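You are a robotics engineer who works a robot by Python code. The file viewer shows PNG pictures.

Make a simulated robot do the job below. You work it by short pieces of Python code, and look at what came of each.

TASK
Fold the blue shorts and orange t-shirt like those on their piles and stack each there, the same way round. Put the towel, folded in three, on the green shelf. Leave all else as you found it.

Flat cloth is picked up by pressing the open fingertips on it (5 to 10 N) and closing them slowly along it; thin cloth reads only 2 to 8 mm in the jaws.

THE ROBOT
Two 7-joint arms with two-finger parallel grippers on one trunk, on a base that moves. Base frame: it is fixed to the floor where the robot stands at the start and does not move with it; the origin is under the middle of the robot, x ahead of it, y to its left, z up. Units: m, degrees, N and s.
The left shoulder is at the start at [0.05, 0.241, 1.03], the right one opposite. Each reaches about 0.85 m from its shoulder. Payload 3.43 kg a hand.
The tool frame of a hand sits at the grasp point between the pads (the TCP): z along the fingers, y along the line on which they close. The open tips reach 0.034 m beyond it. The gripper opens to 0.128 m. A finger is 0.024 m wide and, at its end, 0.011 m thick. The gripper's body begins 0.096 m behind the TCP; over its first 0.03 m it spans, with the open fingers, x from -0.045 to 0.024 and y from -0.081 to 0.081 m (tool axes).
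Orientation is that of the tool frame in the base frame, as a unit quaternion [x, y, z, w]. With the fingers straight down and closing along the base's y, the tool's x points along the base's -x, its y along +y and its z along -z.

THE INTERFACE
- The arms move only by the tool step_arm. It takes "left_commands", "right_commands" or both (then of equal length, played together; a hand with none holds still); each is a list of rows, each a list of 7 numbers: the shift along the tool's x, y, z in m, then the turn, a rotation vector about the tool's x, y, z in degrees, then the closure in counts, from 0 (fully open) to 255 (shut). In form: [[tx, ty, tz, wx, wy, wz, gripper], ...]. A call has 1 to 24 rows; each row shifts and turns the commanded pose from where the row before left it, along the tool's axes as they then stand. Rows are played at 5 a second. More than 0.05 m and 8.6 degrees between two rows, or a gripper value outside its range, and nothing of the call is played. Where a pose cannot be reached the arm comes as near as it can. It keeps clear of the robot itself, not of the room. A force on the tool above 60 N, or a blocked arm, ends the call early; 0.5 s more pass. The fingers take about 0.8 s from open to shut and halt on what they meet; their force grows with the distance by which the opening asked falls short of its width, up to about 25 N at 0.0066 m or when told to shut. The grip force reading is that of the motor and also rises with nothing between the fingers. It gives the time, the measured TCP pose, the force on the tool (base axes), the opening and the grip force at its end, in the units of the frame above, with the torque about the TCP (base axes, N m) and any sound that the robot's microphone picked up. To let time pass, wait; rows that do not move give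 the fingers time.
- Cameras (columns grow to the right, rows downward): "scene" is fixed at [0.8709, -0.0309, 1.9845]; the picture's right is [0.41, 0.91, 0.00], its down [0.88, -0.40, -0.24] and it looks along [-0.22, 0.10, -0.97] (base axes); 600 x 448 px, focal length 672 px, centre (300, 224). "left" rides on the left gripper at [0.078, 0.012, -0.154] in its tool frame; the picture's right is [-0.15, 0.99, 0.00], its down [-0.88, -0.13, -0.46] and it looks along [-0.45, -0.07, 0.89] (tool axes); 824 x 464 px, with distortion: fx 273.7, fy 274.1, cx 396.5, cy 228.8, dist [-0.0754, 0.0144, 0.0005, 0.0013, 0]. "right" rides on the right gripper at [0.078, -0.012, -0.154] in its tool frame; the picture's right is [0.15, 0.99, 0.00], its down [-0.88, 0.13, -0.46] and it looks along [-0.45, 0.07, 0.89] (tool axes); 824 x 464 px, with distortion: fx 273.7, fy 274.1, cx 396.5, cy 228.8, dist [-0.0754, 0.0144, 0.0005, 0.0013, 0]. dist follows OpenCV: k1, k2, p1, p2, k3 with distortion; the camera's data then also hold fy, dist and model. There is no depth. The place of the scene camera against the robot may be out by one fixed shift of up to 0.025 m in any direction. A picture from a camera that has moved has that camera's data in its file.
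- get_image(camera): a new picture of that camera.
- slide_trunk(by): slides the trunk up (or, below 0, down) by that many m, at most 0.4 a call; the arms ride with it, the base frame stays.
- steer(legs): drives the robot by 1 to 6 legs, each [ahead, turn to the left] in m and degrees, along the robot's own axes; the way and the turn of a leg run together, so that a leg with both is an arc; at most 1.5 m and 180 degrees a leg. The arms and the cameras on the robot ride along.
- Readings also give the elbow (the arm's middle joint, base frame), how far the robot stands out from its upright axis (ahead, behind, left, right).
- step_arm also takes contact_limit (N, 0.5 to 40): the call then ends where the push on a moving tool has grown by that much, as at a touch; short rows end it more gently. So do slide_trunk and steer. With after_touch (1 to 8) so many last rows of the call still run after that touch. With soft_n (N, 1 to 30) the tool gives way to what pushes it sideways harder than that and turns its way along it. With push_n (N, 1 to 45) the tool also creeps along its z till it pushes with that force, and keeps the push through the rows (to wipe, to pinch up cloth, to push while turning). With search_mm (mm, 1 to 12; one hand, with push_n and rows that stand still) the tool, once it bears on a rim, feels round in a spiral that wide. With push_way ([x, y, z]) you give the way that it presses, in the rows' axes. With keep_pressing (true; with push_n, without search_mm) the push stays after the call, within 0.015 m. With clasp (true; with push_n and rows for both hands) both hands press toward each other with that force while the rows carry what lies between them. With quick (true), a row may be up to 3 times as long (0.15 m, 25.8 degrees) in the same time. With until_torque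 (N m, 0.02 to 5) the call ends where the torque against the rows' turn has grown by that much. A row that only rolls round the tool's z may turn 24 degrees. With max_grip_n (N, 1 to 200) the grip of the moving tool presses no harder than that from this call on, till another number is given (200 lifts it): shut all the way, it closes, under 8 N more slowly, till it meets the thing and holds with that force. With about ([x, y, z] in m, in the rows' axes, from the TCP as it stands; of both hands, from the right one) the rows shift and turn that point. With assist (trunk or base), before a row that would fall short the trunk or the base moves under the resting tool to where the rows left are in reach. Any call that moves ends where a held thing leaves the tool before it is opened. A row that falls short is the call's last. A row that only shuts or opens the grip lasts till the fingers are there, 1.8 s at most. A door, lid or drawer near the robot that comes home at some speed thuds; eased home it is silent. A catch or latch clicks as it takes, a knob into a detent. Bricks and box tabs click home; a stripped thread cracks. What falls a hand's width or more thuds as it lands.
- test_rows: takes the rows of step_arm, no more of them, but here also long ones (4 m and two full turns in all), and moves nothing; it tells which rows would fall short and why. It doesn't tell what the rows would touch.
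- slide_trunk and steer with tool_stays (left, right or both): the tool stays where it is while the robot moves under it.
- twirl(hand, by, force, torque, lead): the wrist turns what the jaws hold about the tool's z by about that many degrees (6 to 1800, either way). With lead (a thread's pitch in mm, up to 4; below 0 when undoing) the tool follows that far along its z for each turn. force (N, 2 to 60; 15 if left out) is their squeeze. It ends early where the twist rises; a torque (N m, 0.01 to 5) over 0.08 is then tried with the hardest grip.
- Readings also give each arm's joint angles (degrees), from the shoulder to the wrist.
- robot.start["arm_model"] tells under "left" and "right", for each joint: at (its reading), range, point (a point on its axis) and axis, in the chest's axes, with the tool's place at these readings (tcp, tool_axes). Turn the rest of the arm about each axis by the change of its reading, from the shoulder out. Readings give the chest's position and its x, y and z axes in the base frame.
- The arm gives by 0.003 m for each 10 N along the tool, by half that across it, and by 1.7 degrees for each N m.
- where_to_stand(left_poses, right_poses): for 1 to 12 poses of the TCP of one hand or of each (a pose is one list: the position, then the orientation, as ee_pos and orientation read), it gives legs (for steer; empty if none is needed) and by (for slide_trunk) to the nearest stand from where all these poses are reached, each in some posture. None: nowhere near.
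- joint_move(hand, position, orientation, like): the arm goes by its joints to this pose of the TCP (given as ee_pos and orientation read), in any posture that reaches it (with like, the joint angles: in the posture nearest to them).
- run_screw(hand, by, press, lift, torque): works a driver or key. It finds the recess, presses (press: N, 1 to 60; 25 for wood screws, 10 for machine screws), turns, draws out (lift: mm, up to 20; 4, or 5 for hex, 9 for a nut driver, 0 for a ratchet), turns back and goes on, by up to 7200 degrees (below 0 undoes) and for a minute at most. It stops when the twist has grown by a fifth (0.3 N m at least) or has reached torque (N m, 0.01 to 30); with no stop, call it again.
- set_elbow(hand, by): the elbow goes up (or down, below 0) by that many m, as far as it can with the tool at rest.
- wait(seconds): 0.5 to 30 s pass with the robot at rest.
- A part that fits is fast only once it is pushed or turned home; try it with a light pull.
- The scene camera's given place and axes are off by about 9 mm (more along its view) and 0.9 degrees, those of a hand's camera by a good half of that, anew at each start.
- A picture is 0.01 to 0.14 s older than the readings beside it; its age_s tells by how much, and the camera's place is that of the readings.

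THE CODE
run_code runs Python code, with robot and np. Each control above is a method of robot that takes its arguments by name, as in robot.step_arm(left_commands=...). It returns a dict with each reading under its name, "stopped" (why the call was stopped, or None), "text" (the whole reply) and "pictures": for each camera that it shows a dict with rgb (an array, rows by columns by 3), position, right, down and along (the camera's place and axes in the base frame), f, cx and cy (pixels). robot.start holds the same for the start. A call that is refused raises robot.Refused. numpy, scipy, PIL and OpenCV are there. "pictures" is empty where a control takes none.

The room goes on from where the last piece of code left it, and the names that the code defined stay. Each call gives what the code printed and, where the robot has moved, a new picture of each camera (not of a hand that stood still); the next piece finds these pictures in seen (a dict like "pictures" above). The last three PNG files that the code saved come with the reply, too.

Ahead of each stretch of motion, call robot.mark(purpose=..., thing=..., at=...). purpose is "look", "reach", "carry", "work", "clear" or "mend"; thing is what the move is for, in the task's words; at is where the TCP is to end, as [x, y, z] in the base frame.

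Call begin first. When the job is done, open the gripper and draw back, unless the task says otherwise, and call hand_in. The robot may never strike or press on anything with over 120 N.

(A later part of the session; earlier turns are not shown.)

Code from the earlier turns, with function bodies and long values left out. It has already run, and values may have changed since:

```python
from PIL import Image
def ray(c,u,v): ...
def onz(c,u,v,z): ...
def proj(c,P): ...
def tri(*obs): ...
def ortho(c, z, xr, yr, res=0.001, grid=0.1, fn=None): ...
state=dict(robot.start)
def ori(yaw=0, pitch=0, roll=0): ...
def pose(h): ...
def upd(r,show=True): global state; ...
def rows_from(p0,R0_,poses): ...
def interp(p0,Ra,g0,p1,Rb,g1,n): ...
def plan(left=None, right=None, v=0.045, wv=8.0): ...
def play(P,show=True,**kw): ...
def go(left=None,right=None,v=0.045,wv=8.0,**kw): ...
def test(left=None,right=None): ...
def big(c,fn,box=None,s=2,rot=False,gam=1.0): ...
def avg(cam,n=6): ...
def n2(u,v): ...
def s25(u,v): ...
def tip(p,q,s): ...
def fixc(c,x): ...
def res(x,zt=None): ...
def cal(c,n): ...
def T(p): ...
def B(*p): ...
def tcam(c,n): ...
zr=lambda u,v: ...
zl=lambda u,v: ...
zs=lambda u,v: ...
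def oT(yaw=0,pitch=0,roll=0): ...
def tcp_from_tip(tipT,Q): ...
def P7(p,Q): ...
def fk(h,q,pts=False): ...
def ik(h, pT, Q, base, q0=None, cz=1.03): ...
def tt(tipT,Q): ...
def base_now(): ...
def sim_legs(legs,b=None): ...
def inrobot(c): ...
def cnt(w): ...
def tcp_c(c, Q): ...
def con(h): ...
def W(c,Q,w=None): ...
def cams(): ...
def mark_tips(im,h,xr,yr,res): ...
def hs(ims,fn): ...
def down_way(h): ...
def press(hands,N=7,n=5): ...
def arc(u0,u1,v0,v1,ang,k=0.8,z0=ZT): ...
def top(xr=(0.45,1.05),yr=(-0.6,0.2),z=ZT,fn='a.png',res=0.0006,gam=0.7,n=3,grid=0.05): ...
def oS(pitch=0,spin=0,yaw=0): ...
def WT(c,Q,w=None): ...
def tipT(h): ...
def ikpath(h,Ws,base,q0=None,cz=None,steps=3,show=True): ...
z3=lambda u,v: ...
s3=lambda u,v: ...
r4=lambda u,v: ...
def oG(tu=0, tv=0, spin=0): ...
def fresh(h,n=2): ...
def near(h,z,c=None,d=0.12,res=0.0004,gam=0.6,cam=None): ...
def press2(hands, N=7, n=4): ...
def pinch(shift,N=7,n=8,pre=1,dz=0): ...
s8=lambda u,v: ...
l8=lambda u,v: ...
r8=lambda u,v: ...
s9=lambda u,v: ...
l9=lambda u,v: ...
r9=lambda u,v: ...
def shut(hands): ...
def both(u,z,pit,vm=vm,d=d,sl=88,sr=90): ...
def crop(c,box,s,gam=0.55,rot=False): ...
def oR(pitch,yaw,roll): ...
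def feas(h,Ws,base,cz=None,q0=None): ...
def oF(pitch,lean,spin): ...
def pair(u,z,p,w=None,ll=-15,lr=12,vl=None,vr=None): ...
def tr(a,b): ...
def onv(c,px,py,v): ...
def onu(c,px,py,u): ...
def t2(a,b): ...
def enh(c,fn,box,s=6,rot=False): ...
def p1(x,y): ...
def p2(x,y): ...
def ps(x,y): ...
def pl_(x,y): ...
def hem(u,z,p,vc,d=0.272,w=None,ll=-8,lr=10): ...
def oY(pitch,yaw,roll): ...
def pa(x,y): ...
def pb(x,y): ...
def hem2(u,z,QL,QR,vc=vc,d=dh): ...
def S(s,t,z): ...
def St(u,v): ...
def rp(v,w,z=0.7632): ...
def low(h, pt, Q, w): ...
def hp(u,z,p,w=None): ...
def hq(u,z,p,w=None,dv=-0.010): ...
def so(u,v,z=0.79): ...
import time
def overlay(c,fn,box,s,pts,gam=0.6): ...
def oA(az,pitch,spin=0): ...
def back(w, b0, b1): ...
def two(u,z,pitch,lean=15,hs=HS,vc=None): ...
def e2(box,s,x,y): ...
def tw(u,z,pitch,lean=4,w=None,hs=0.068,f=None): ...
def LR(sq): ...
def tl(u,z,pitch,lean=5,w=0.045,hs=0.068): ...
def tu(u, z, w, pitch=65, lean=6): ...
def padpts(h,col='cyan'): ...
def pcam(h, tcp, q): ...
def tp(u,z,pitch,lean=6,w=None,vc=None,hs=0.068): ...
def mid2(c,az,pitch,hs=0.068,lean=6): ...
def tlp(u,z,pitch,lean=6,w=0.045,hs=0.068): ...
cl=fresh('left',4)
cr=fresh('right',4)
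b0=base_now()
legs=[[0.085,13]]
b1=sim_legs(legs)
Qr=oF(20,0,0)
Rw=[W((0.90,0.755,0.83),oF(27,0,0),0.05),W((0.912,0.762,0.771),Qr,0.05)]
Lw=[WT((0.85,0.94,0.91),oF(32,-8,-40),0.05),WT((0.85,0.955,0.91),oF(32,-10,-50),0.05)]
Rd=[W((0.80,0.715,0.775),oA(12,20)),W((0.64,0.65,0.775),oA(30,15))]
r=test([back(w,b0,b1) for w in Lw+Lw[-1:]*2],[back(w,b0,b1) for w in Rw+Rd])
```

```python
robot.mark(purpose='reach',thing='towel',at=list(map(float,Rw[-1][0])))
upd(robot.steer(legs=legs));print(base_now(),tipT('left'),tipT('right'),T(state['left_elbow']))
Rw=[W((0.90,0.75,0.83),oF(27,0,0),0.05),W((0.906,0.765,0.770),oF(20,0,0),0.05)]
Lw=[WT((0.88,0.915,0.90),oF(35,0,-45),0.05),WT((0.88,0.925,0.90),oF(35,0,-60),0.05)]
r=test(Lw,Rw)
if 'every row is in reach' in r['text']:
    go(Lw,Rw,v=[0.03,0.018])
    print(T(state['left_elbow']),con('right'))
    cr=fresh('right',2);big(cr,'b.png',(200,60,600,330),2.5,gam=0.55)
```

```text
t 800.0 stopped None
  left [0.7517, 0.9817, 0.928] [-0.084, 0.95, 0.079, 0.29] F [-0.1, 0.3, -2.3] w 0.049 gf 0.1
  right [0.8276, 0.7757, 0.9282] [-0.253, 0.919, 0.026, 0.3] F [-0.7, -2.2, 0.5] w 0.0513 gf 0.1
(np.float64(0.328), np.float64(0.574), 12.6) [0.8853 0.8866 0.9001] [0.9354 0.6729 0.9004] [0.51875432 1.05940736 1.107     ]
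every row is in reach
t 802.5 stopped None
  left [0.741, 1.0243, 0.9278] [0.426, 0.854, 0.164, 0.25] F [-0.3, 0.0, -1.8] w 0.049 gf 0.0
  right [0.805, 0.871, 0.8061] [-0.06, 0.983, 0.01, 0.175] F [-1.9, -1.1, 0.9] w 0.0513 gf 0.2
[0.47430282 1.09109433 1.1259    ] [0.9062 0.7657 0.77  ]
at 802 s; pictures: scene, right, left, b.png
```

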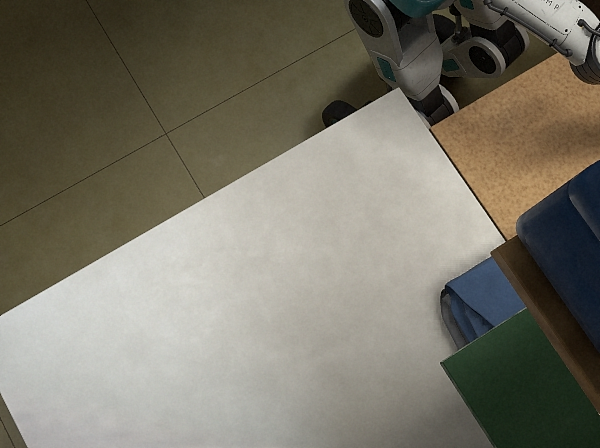

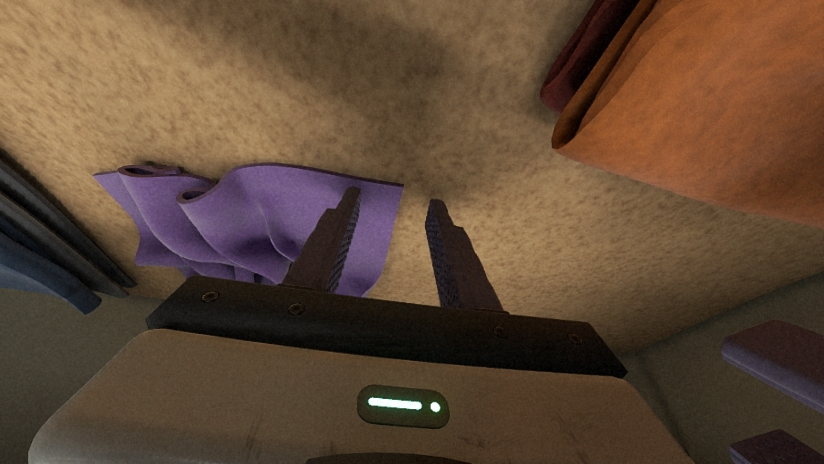

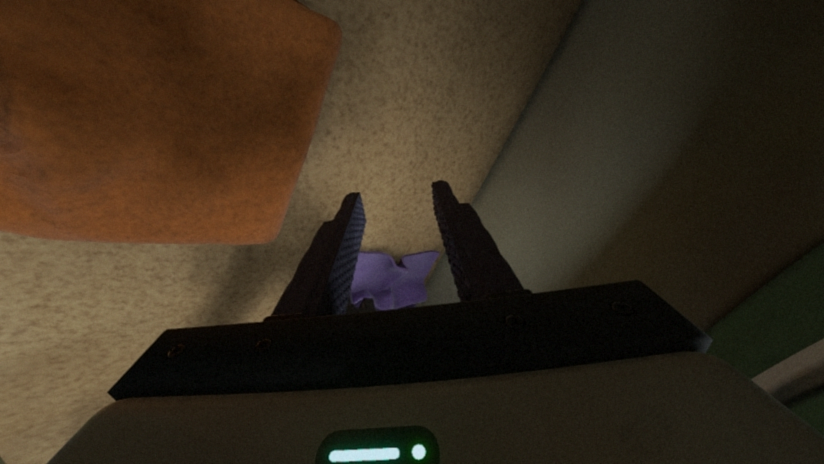

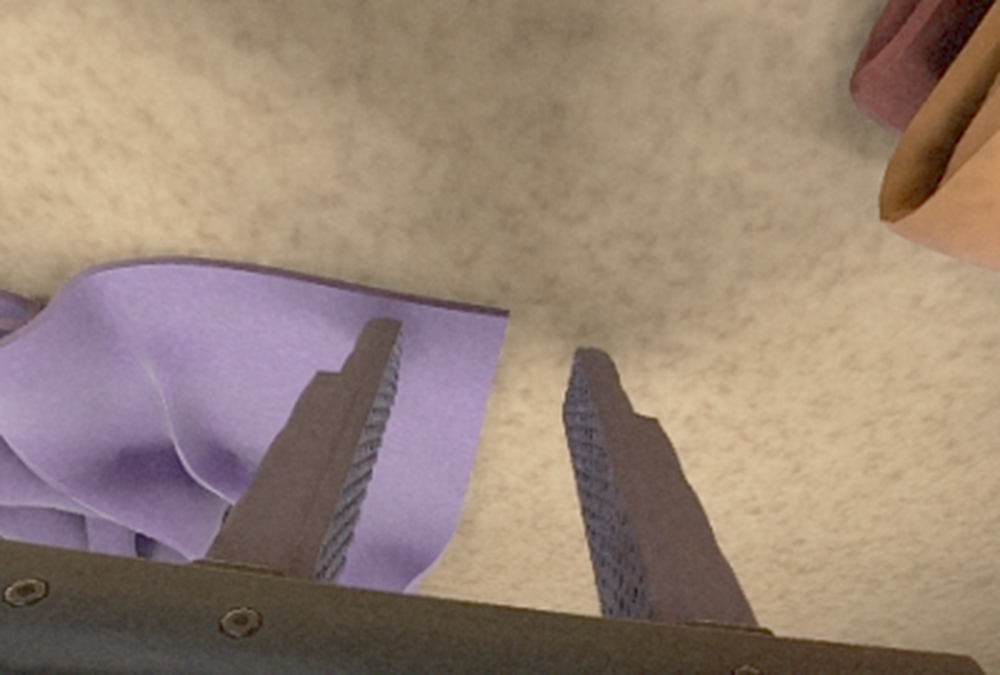

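```python
pinch({'right':-0.022},N=6,n=7,pre=3)
cr=fresh('right',2);big(cr,'b.png',(200,60,600,330),2.5,gam=0.55)
if state['right_grip_width']>0.0012:
    Rd=[W((0.89,0.735,0.774),oA(2,20)),W((0.79,0.70,0.776),oA(14,18)),W((0.65,0.635,0.776),oA(32,12))]
    robot.mark(purpose='carry',thing='towel',at=list(map(float,Rd[-1][0])))
    go(None,Rd,v=[0.012,0.025,0.025])
    cl=fresh('left',3);cr=fresh('right',3)
    im=ortho(cr,0.765,(0.6,1.18),(0.3,0.9),res=0.0006,grid=0.05);Image.fromarray((255*(im/255.)**0.6).astype(np.uint8)).save('a.png')
    big(cl,'c.png',None,1.3,gam=0.5)
```

```text
t 805.0 stopped None
  left [0.7406, 1.0241, 0.9281] [0.425, 0.854, 0.165, 0.251] F [-0.6, 0.3, -0.6] w 0.049 gf 0.0
  right [0.8071, 0.8505, 0.7989] [-0.06, 0.983, 0.016, 0.175] F [-1.9, 1.5, 6.1] w 0.0 gf 16.6
[array([0.917 , 0.7455, 0.767 ])]
at 805 s; pictures: scene, right, b.png
```

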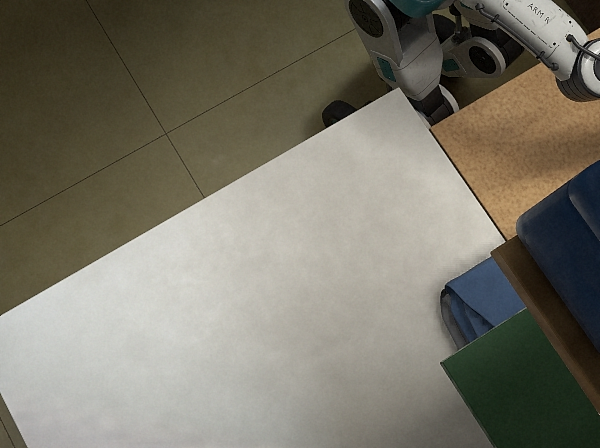

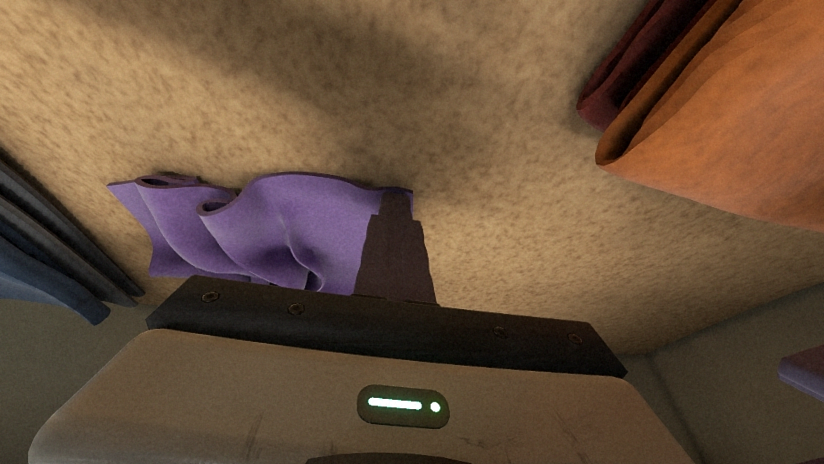

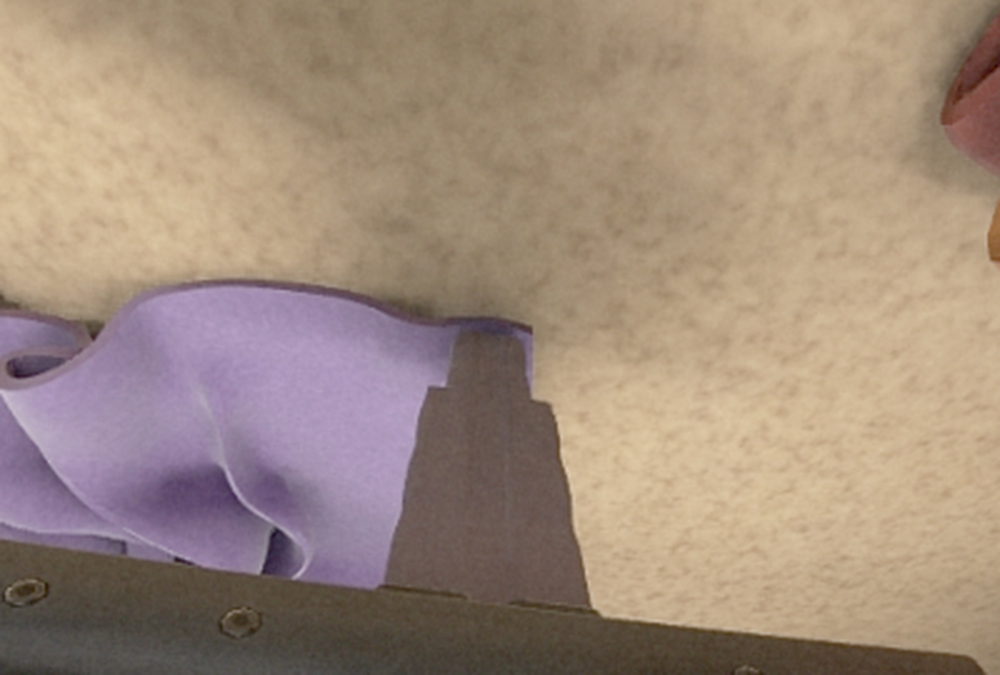

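```python
c=con('right');print(c)
Rd=[W((0.865,0.735,0.7625),oA(4,10)),W((0.81,0.715,0.7625),oA(10,0))]
r=test(None,Rd)
if 'every row is in reach' in r['text']:
    robot.mark(purpose='mend',thing='towel',at=list(map(float,Rd[-1][0])))
    go(None,Rd,v=0.012,push_n=5)
    print(con('right'))
    cr=fresh('right',2);big(cr,'b.png',(100,60,600,330),2,gam=0.55)
```

```text
[0.9057 0.7455 0.7628]
every row is in reach
t 807.5 stopped None
  left [0.7407, 1.024, 0.9282] [0.425, 0.854, 0.165, 0.25] F [0.4, 0.1, -1.3] w 0.049 gf 0.0
  right [0.7198, 0.8084, 0.7976] [-0.147, 0.989, -0.003, 0.006] F [4.5, 2.7, 6.4] w 0.0 gf 16.2
[0.8132 0.7138 0.7636]
at 808 s; pictures: scene, right, b.png
```

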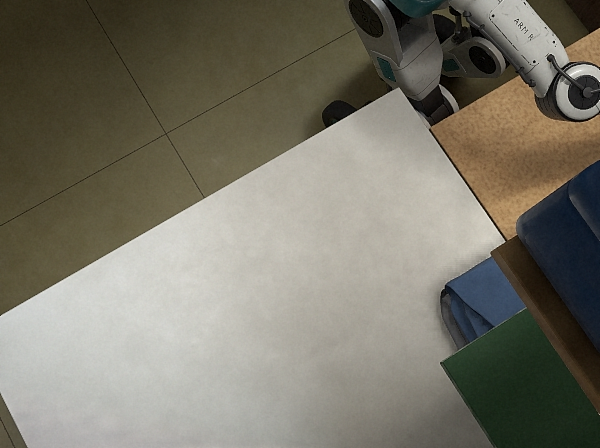

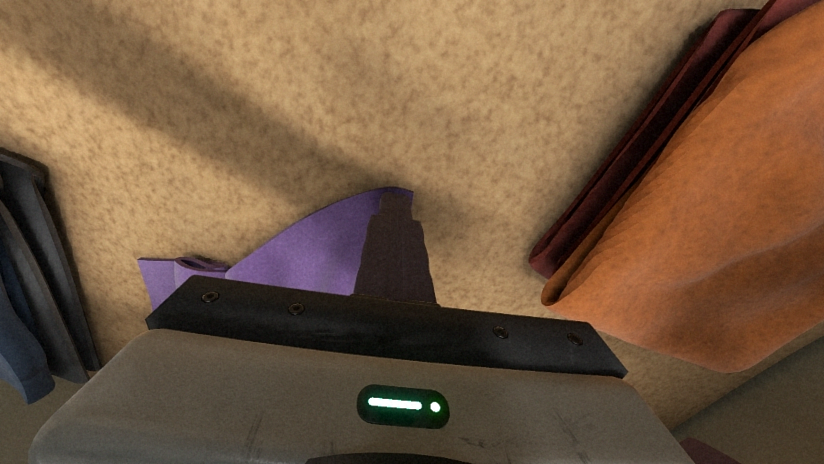

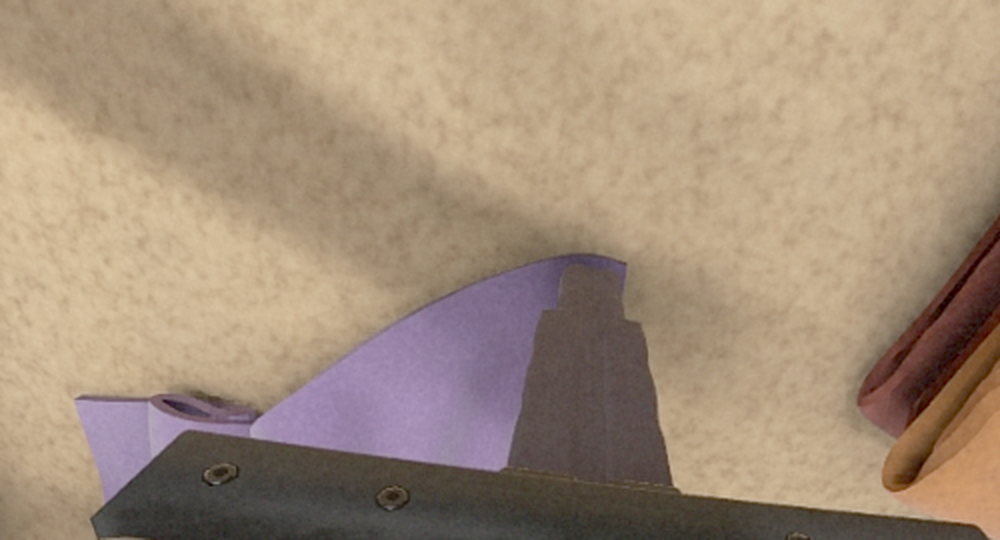

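```python
cl=fresh('left',4)
big(cl,'c.png',(200,150,520,340),3.3,gam=0.45)
im=ortho(cl,0.765,(0.72,1.2),(0.4,0.9),res=0.0005,grid=0.05);Image.fromarray((255*(im/255.)**0.5).astype(np.uint8)).save('a.png')
```

```text
at 808 s; pictures: c.png, a.png
```

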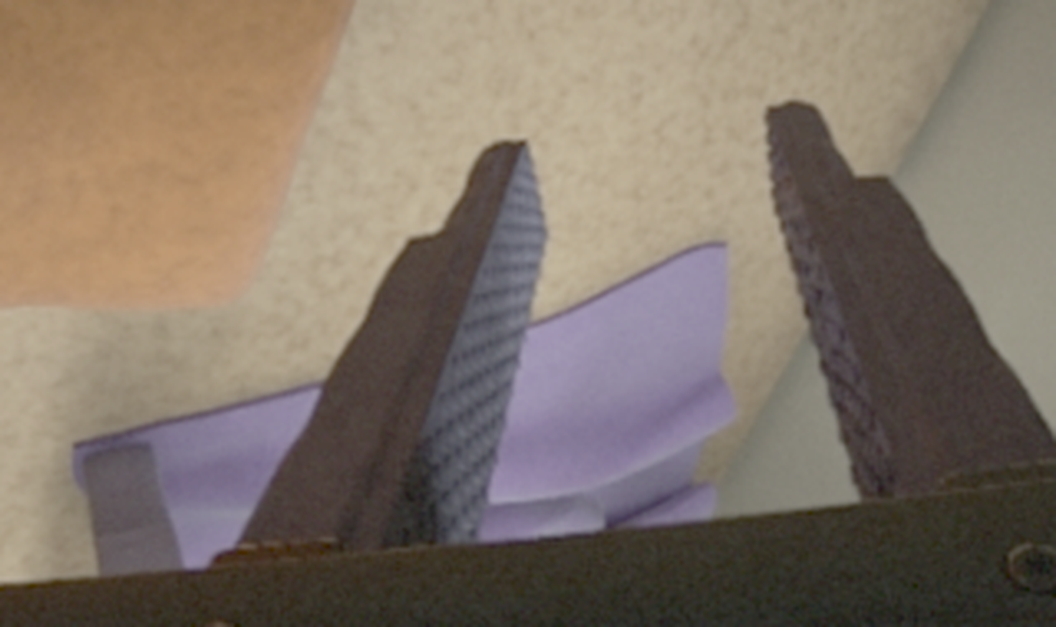

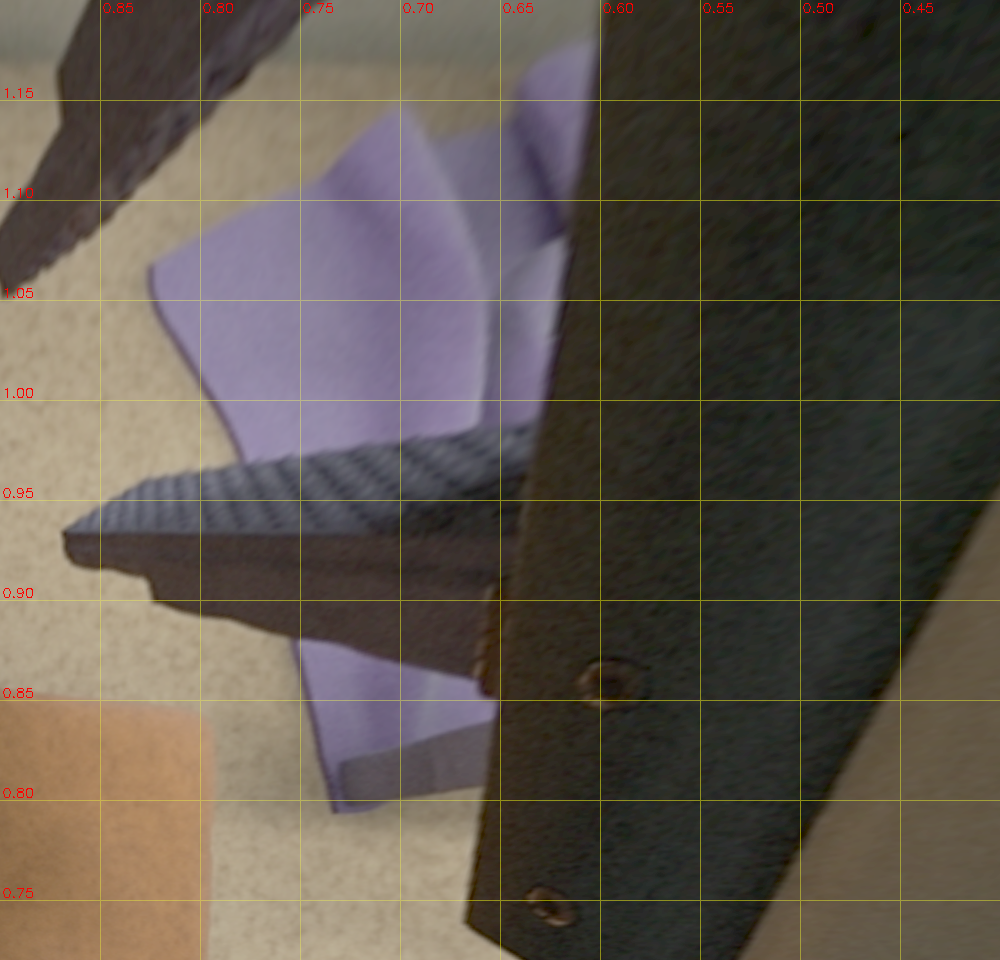

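```python
Rd=[W((0.745,0.635,0.7635),oA(28,0)),W((0.68,0.55,0.7635),oA(42,0))]
r=test(None,Rd)
if 'every row is in reach' in r['text']:
    robot.mark(purpose='carry',thing='towel',at=list(map(float,Rd[-1][0])))
    go(None,Rd,v=0.018,push_n=5)
    print(con('right'))
    Lw=[WT((0.86,0.83,0.88),oF(18,-5,-15),0.05)]
    r=test(Lw,None)
    robot.mark(purpose='reach',thing='towel',at=list(map(float,Lw[-1][0])))
    go(Lw,None,v=0.03);print(T(state['left_elbow']))
    cl=fresh('left',4);cr=fresh('right',3)
    im=ortho(cl,0.765,(0.62,1.2),(0.36,0.95),res=0.0006,grid=0.05);Image.fromarray((255*(im/255.)**0.5).astype(np.uint8)).save('a.png')
```

```text
every row is in reach
t 810.4 stopped None
  left [0.7408, 1.0242, 0.928] [0.425, 0.854, 0.165, 0.251] F [0.7, 0.0, -2.2] w 0.049 gf 0.1
  right [0.6065, 0.63, 0.7978] [-0.415, 0.91, 0.002, -0.003] F [1.2, 3.1, 4.6] w 0.0 gf 16.4
[0.6791 0.5511 0.7638]
every row is in reach
t 812.4 stopped None
  left [0.7407, 0.9301, 0.912] [0.075, 0.984, -0.012, 0.162] F [-1.2, 1.0, -0.2] w 0.049 gf 0.2
  right [0.6065, 0.63, 0.7978] [-0.415, 0.91, 0.003, -0.003] F [1.2, 2.9, 4.2] w 0.0 gf 16.4
[0.54148228 1.03947147 1.119     ]
at 812 s; pictures: scene, right, left, a.png
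```

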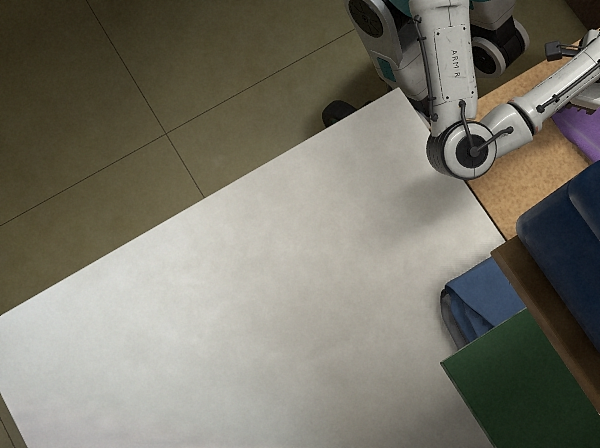

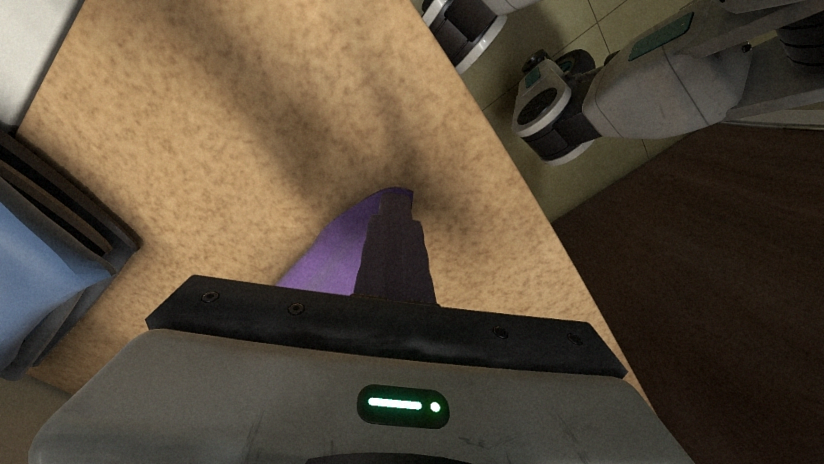

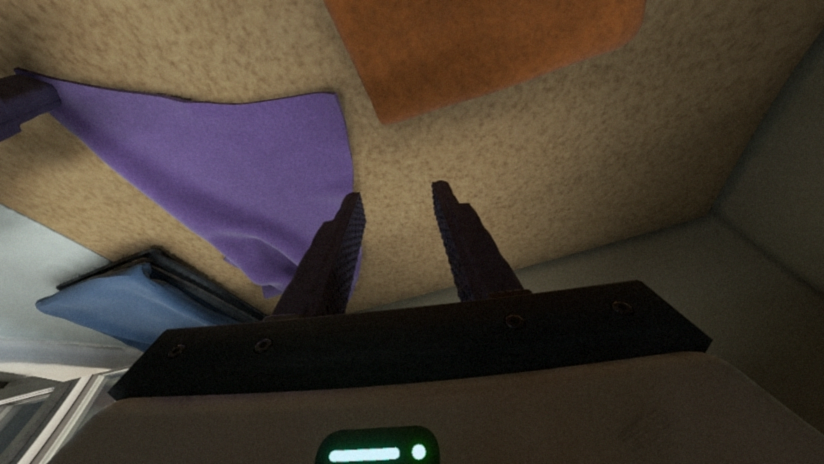

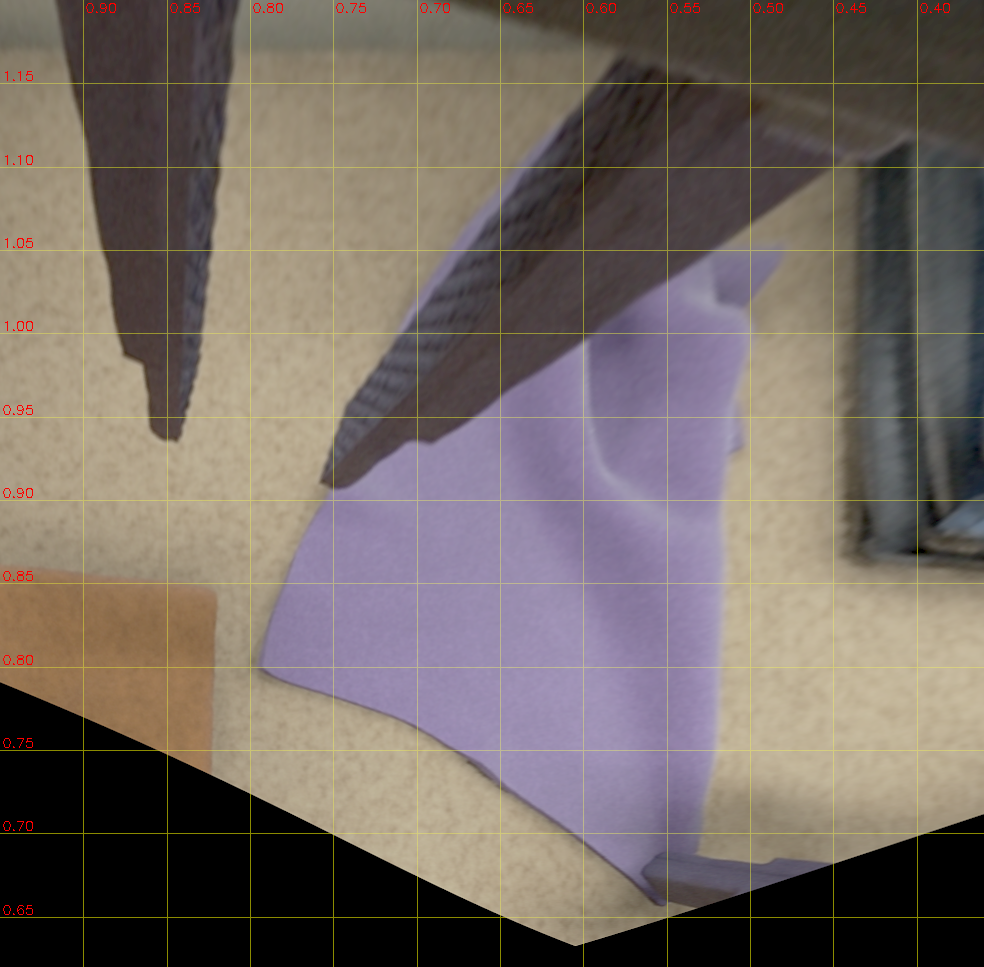

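```python
nL=np.array([0.956,-0.29,0]);nR=np.array([0.766,-0.643,0]);w=0.055
cL=np.array([0.7925,0.770,0.771])+nL*(0.04-w/2);cR=np.array([0.678,0.575,0.771])+nR*(0.04-w/2)
Ql=oG(0,0,-107);Qr=oG(0,0,50)
Lw=[WT((0.835,0.80,0.865),oG(8,0,-55),w),WT(cL+[0,0,0.045],Ql,w),WT(cL,Ql,w)]
Rw=[WT((0.679,0.552,0.785),oG(0,0,43),0.005),WT(cR+[0,0,0.022],Qr,w),WT(cR,Qr,w)]
r=test(Lw,Rw)
if 'every row is in reach' in r['text']:
    robot.mark(purpose='reach',thing='towel',at=list(map(float,Lw[-1][0])))
    go(Lw,Rw,v=[0.03,0.03,0.018])
    print(T(state['left_elbow']))
    cl=fresh('left',2);cr=fresh('right',2)
    big(cl,'a.png',(200,60,600,330),2.5,gam=0.5);big(cr,'b.png',(200,60,600,330),2.5,gam=0.55)
```

```text
every row is in reach
t 816.4 stopped None
  left [0.7045, 0.8594, 0.8046] [0.767, 0.642, 0.003, -0.001] F [-0.8, 1.4, -0.7] w 0.0551 gf 0.0
  right [0.6117, 0.6454, 0.8019] [-0.477, 0.879, -0.003, -0.006] F [0.1, -0.6, 0.2] w 0.0551 gf 0.0
[0.58958379 0.97206788 1.086     ]
at 816 s; pictures: scene, right, left, a.png, b.png
```

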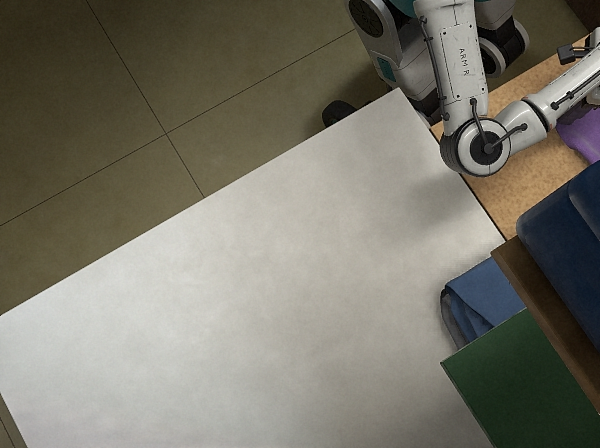

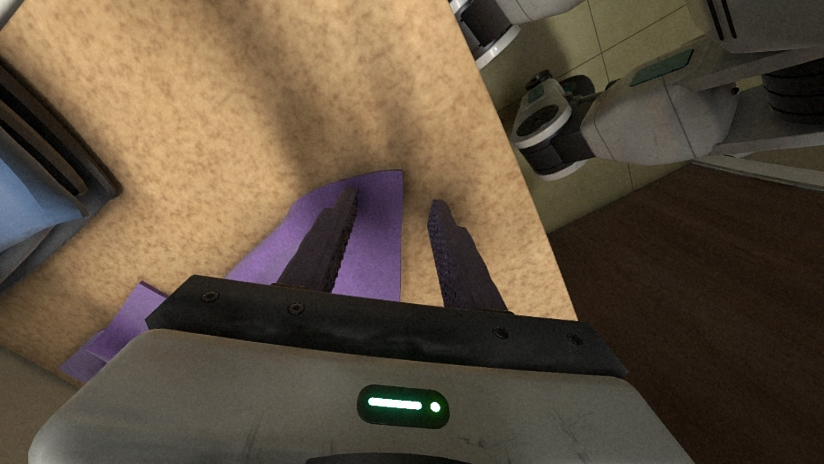

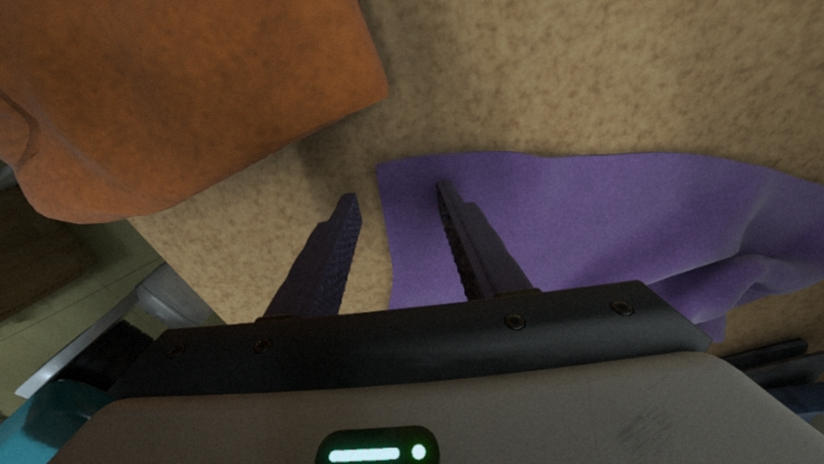

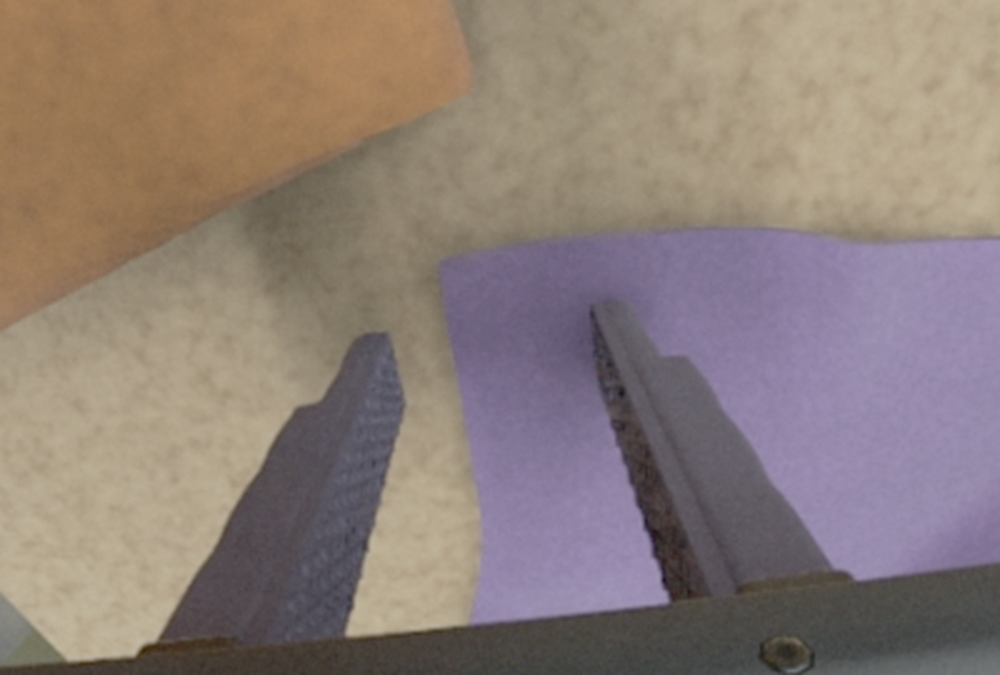

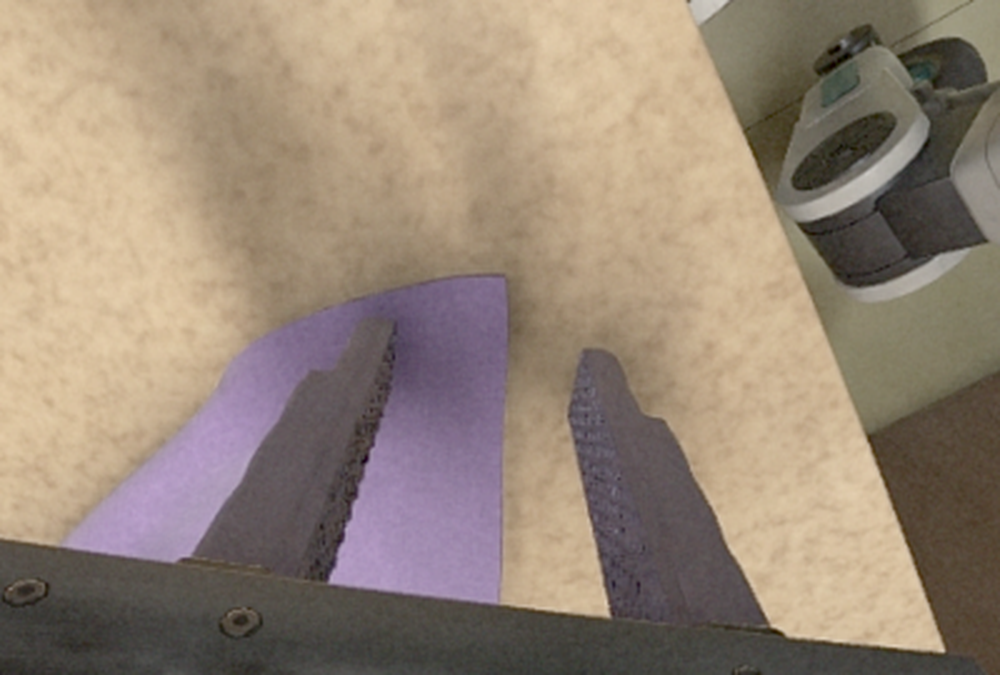

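```python
pinch({'left':0.024,'right':-0.024},N=7,n=9,pre=4)
cl=fresh('left',2);cr=fresh('right',2)
big(cl,'a.png',(200,60,600,330),2.5,gam=0.5);big(cr,'b.png',(200,60,600,330),2.5,gam=0.55)
```

```text
t 819.6 stopped None
  left [0.727, 0.8546, 0.7968] [0.766, 0.643, 0.002, 0.0] F [-5.9, 1.1, 7.1] w 0.0082 gf 9.8
  right [0.6291, 0.6341, 0.7972] [-0.479, 0.878, -0.001, -0.003] F [-4.8, 2.1, 6.6] w 0.0065 gf 3.9
[array([0.8264, 0.7591, 0.7628]), array([0.7019, 0.5521, 0.7632])]
at 820 s; pictures: scene, right, left, a.png, b.png
```

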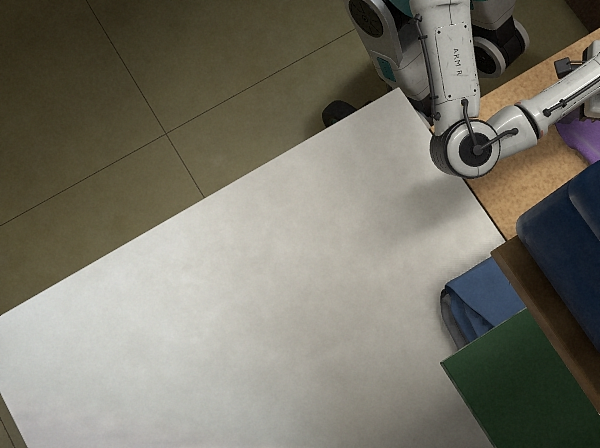

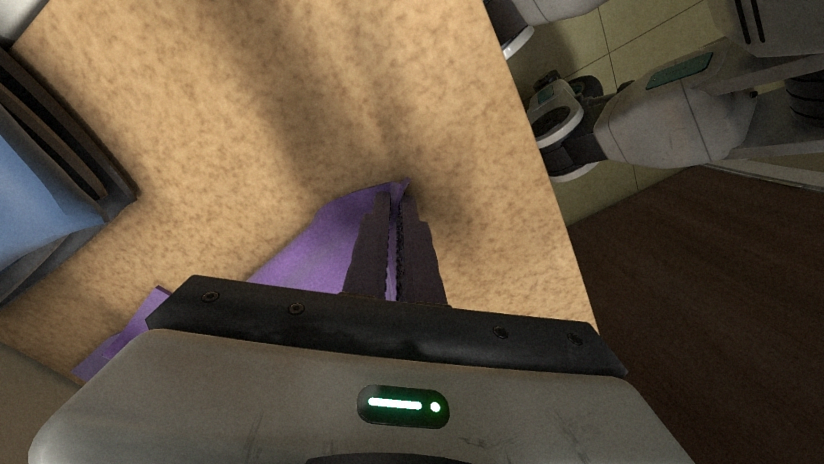

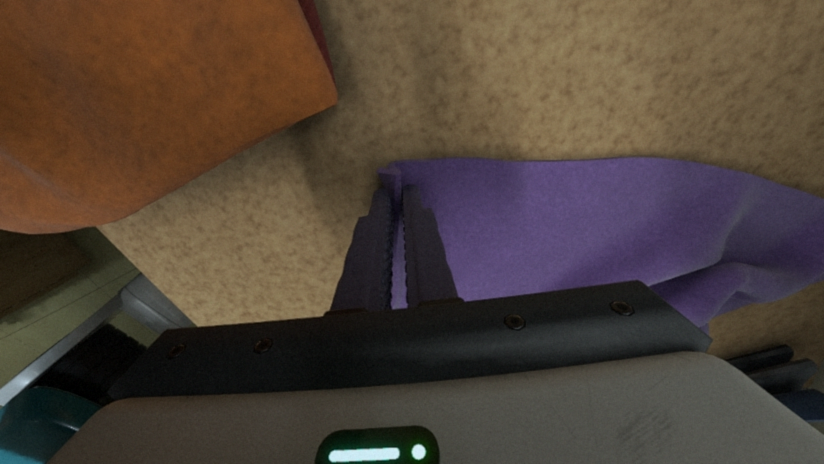

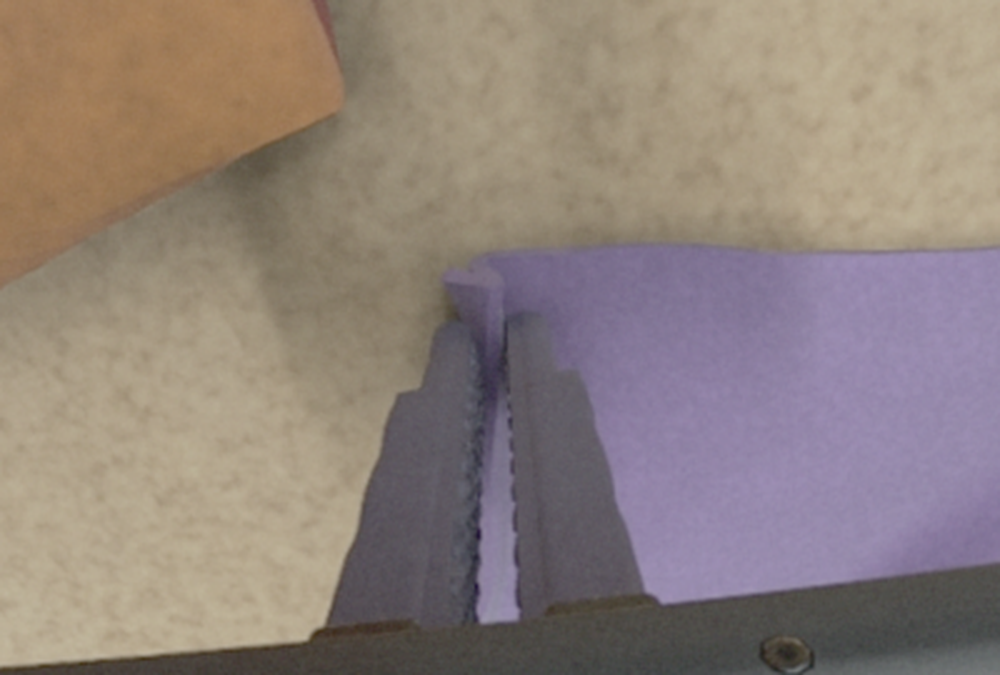

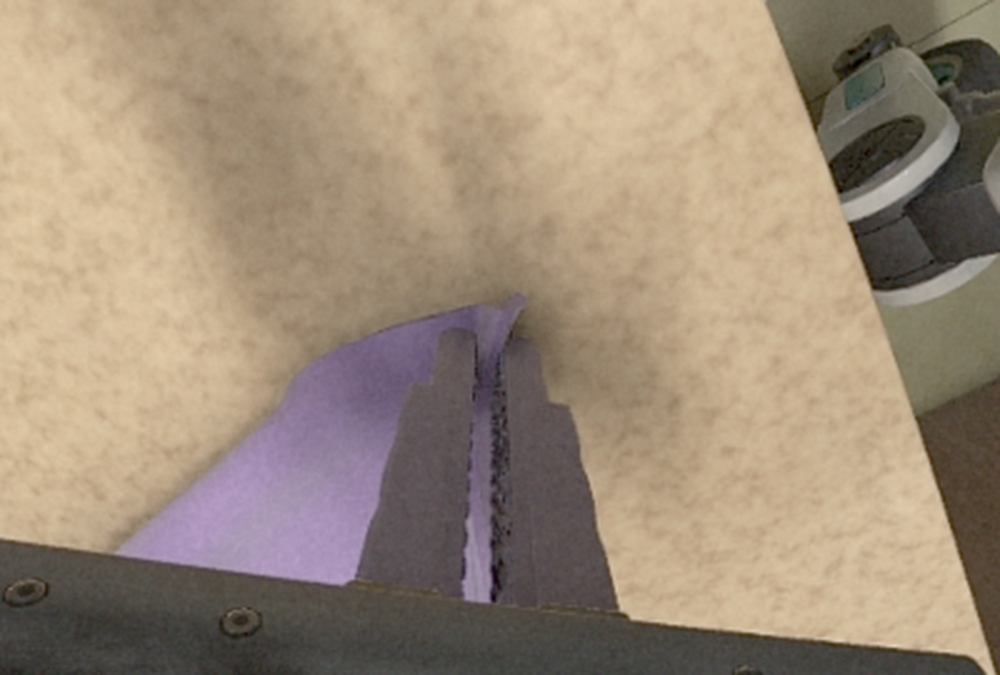

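```python
HT=0.119
b0=base_now();ca,sa=np.cos(np.radians(b0[2])),np.sin(np.radians(b0[2]))
sq=[mid2((0.755,0.652,0.83),-28,3,HT,2),mid2((0.74,0.655,1.02),-10,25,HT,8),mid2((b0[0]+0.46*ca,b0[1]+0.46*sa,1.265),b0[2],50,HT,8)]
Lw,Rw=LR(sq)
ikpath('left',Lw,b0);ikpath('right',Rw,b0)
r=test(Lw,Rw)
legs=[[-0.22,62],[-0.46,0],[-0.14,-74.6]]
for k in range(1,4): print(sim_legs(legs[:k]))
```

```text
left [0.81  0.759 0.864] [ 85.  23. -89.  83.  87. -85. -70.] 0.0 0.0 [0.59 0.98 1.11] [0.8  0.77 1.1 ]
left [0.747 0.779 1.051] [ 98.  45. -73. 116.  91. -85. -42.] 0.0 0.0 [0.5  1.07 1.17] [0.66 0.83 1.26]
left [0.725 0.789 1.287] [ 125.   38.  -65.  111.   87. -101.  -19.] 0.0 0.0 [0.48 1.04 1.29] [0.54 0.78 1.44]
right [0.697 0.547 0.864] [  69.   34.  -75.  124.   73. -102.   36.] 0.0 0.0 [0.71 0.25 1.04] [0.68 0.55 1.1 ]
right [0.705 0.536 1.051] [  98.   33.  -66.  134.   88. -112.   28.] 0.0 0.0 [0.72 0.26 1.18] [0.6  0.52 1.26]
right [0.779 0.548 1.287] [ 118.   35.  -56.  111.   83. -108.  -20.] 0.0 0.0 [0.69 0.24 1.27] [0.61 0.48 1.44]
every row is in reach
[ 0.176  0.43  74.6  ]
[ 5.40e-02 -1.40e-02  7.46e+01]
[-0.049 -0.093  0.   ]
at 820 s; pictures: scene
```

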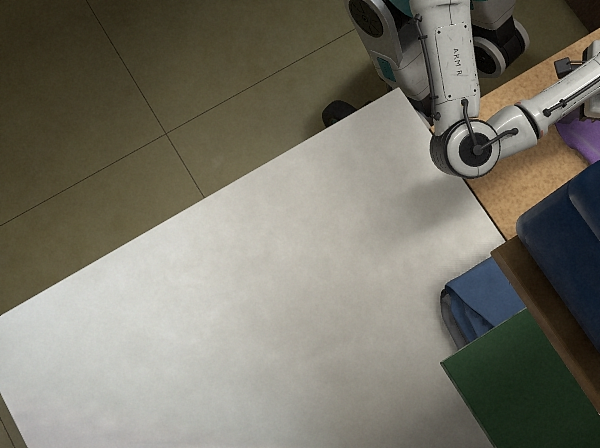

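```python
robot.mark(purpose='carry',thing='towel',at=list(map(float,Lw[-1][0])))
go(Lw,Rw,v=[0.02,0.03,0.03],wv=6)
time.sleep(1.2)
print(T(state['left_elbow']),T(state['right_elbow']),state['stands out'])
cl=fresh('left',2);cr=fresh('right',2)
big(cl,'a.png',(130,20,530,330),2.5,gam=0.5);big(cr,'b.png',(290,20,690,330),2.5,gam=0.55)
```

```text
t 824.7 stopped None
  left [0.6257, 0.8726, 1.2828] [0.546, 0.722, 0.307, 0.295] F [0.2, -0.6, -1.4] w 0.0058 gf 4.9
  right [0.7093, 0.6385, 1.2824] [0.756, -0.499, 0.192, -0.377] F [-1.9, -3.4, -1.2] w 0.0065 gf 3.4
[0.48368639 1.03653291 1.285     ] [0.66388135 0.21928645 1.286     ] [0.48, 0.28, 0.48, 0.49]
at 826 s; pictures: scene, right, left, a.png, b.png
```

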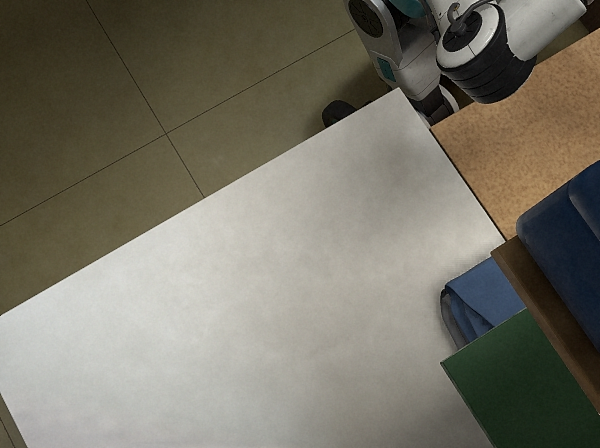

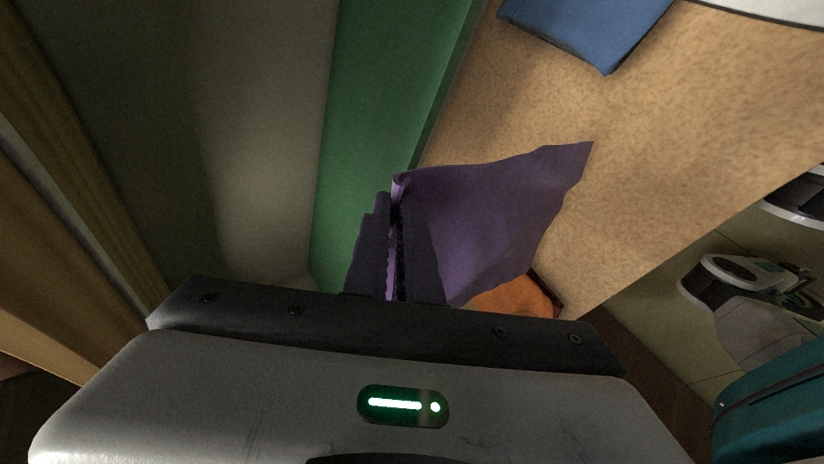

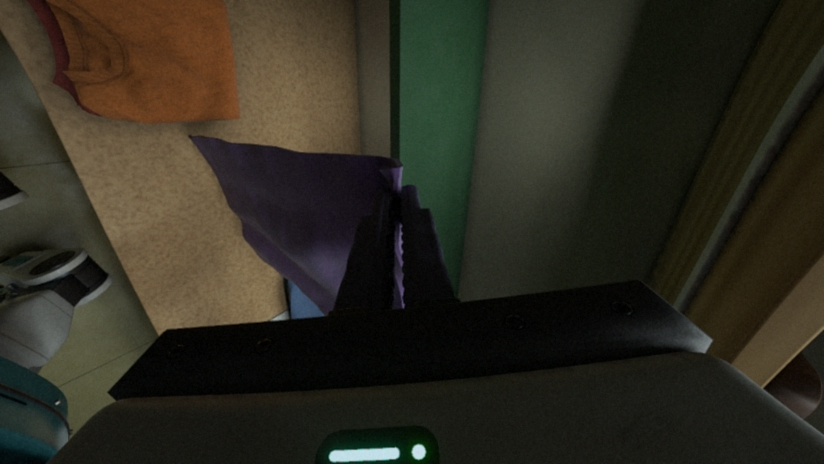

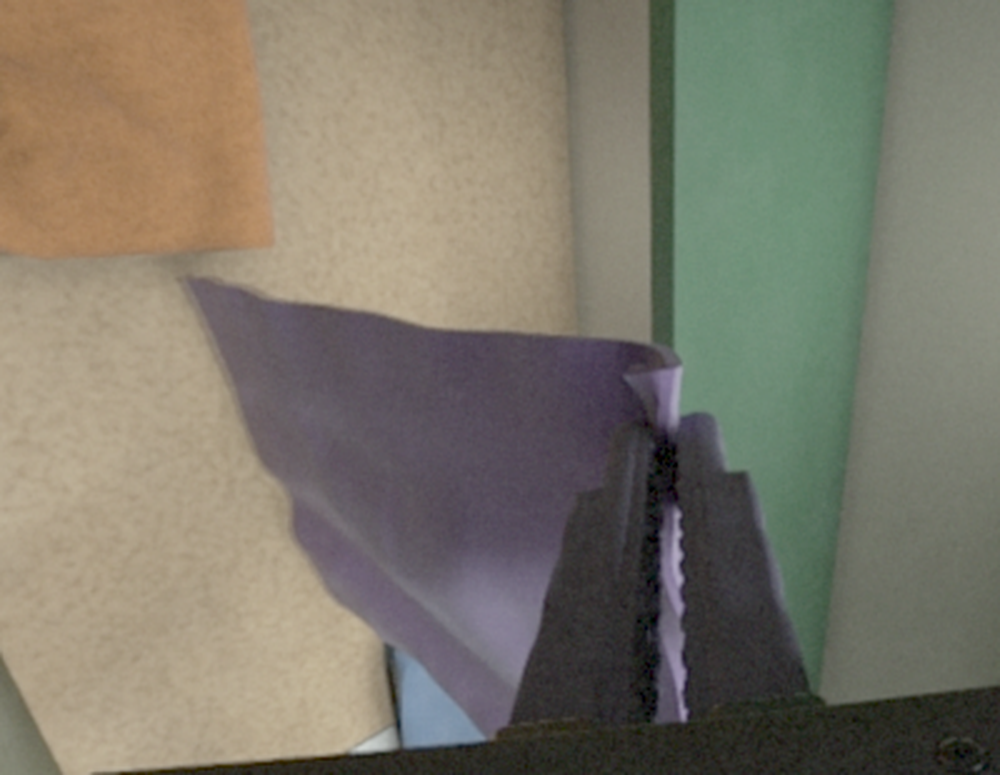

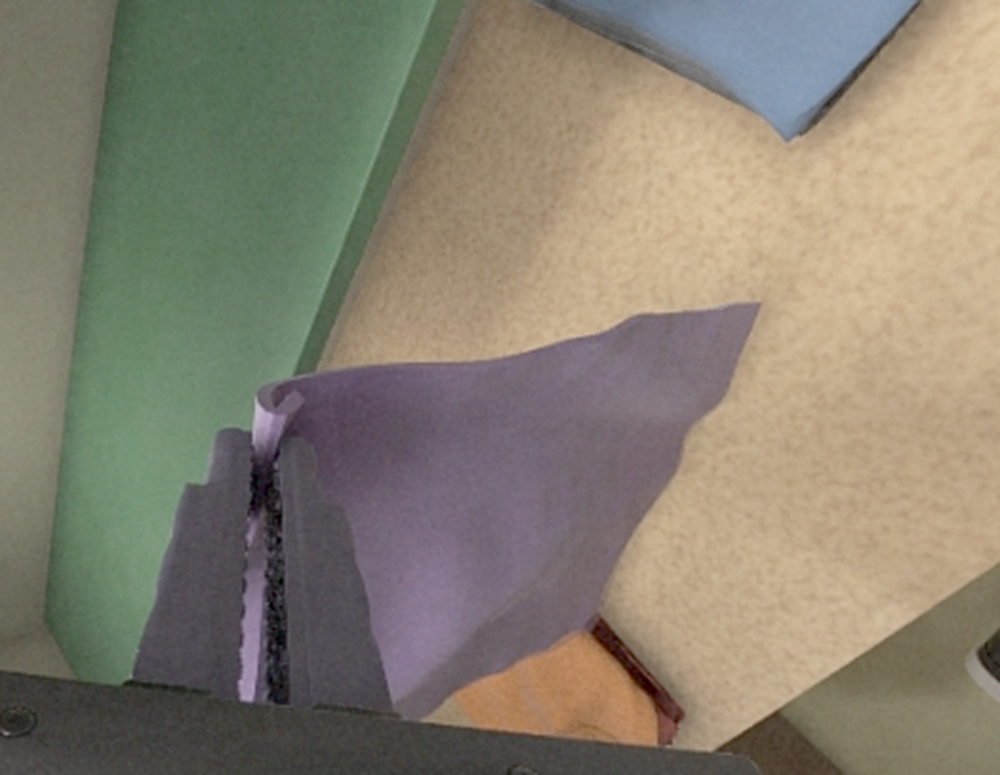

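```python
cl=fresh('left',1);cr=fresh('right',1)
big(cl,'a.png',(150,100,420,330),3.5,gam=0.5);big(cr,'b.png',(400,100,670,330),3.5,gam=0.55)
print(tipT('left'),tipT('right'))
for z in (0.80,0.85,0.9): print(z,onz(cl,191,136,z).round(3),onz(cr,593,141,z).round(3))
```

```text
[0.7541 0.7903 1.2611] [0.8063 0.5567 1.2606]
0.8 [0.745 0.813 0.8  ] [0.811 0.531 0.8  ]
0.85 [0.733 0.817 0.85 ] [0.801 0.522 0.85 ]
0.9 [0.721 0.822 0.9  ] [0.791 0.513 0.9  ]
at 828 s; pictures: a.png, b.png
```

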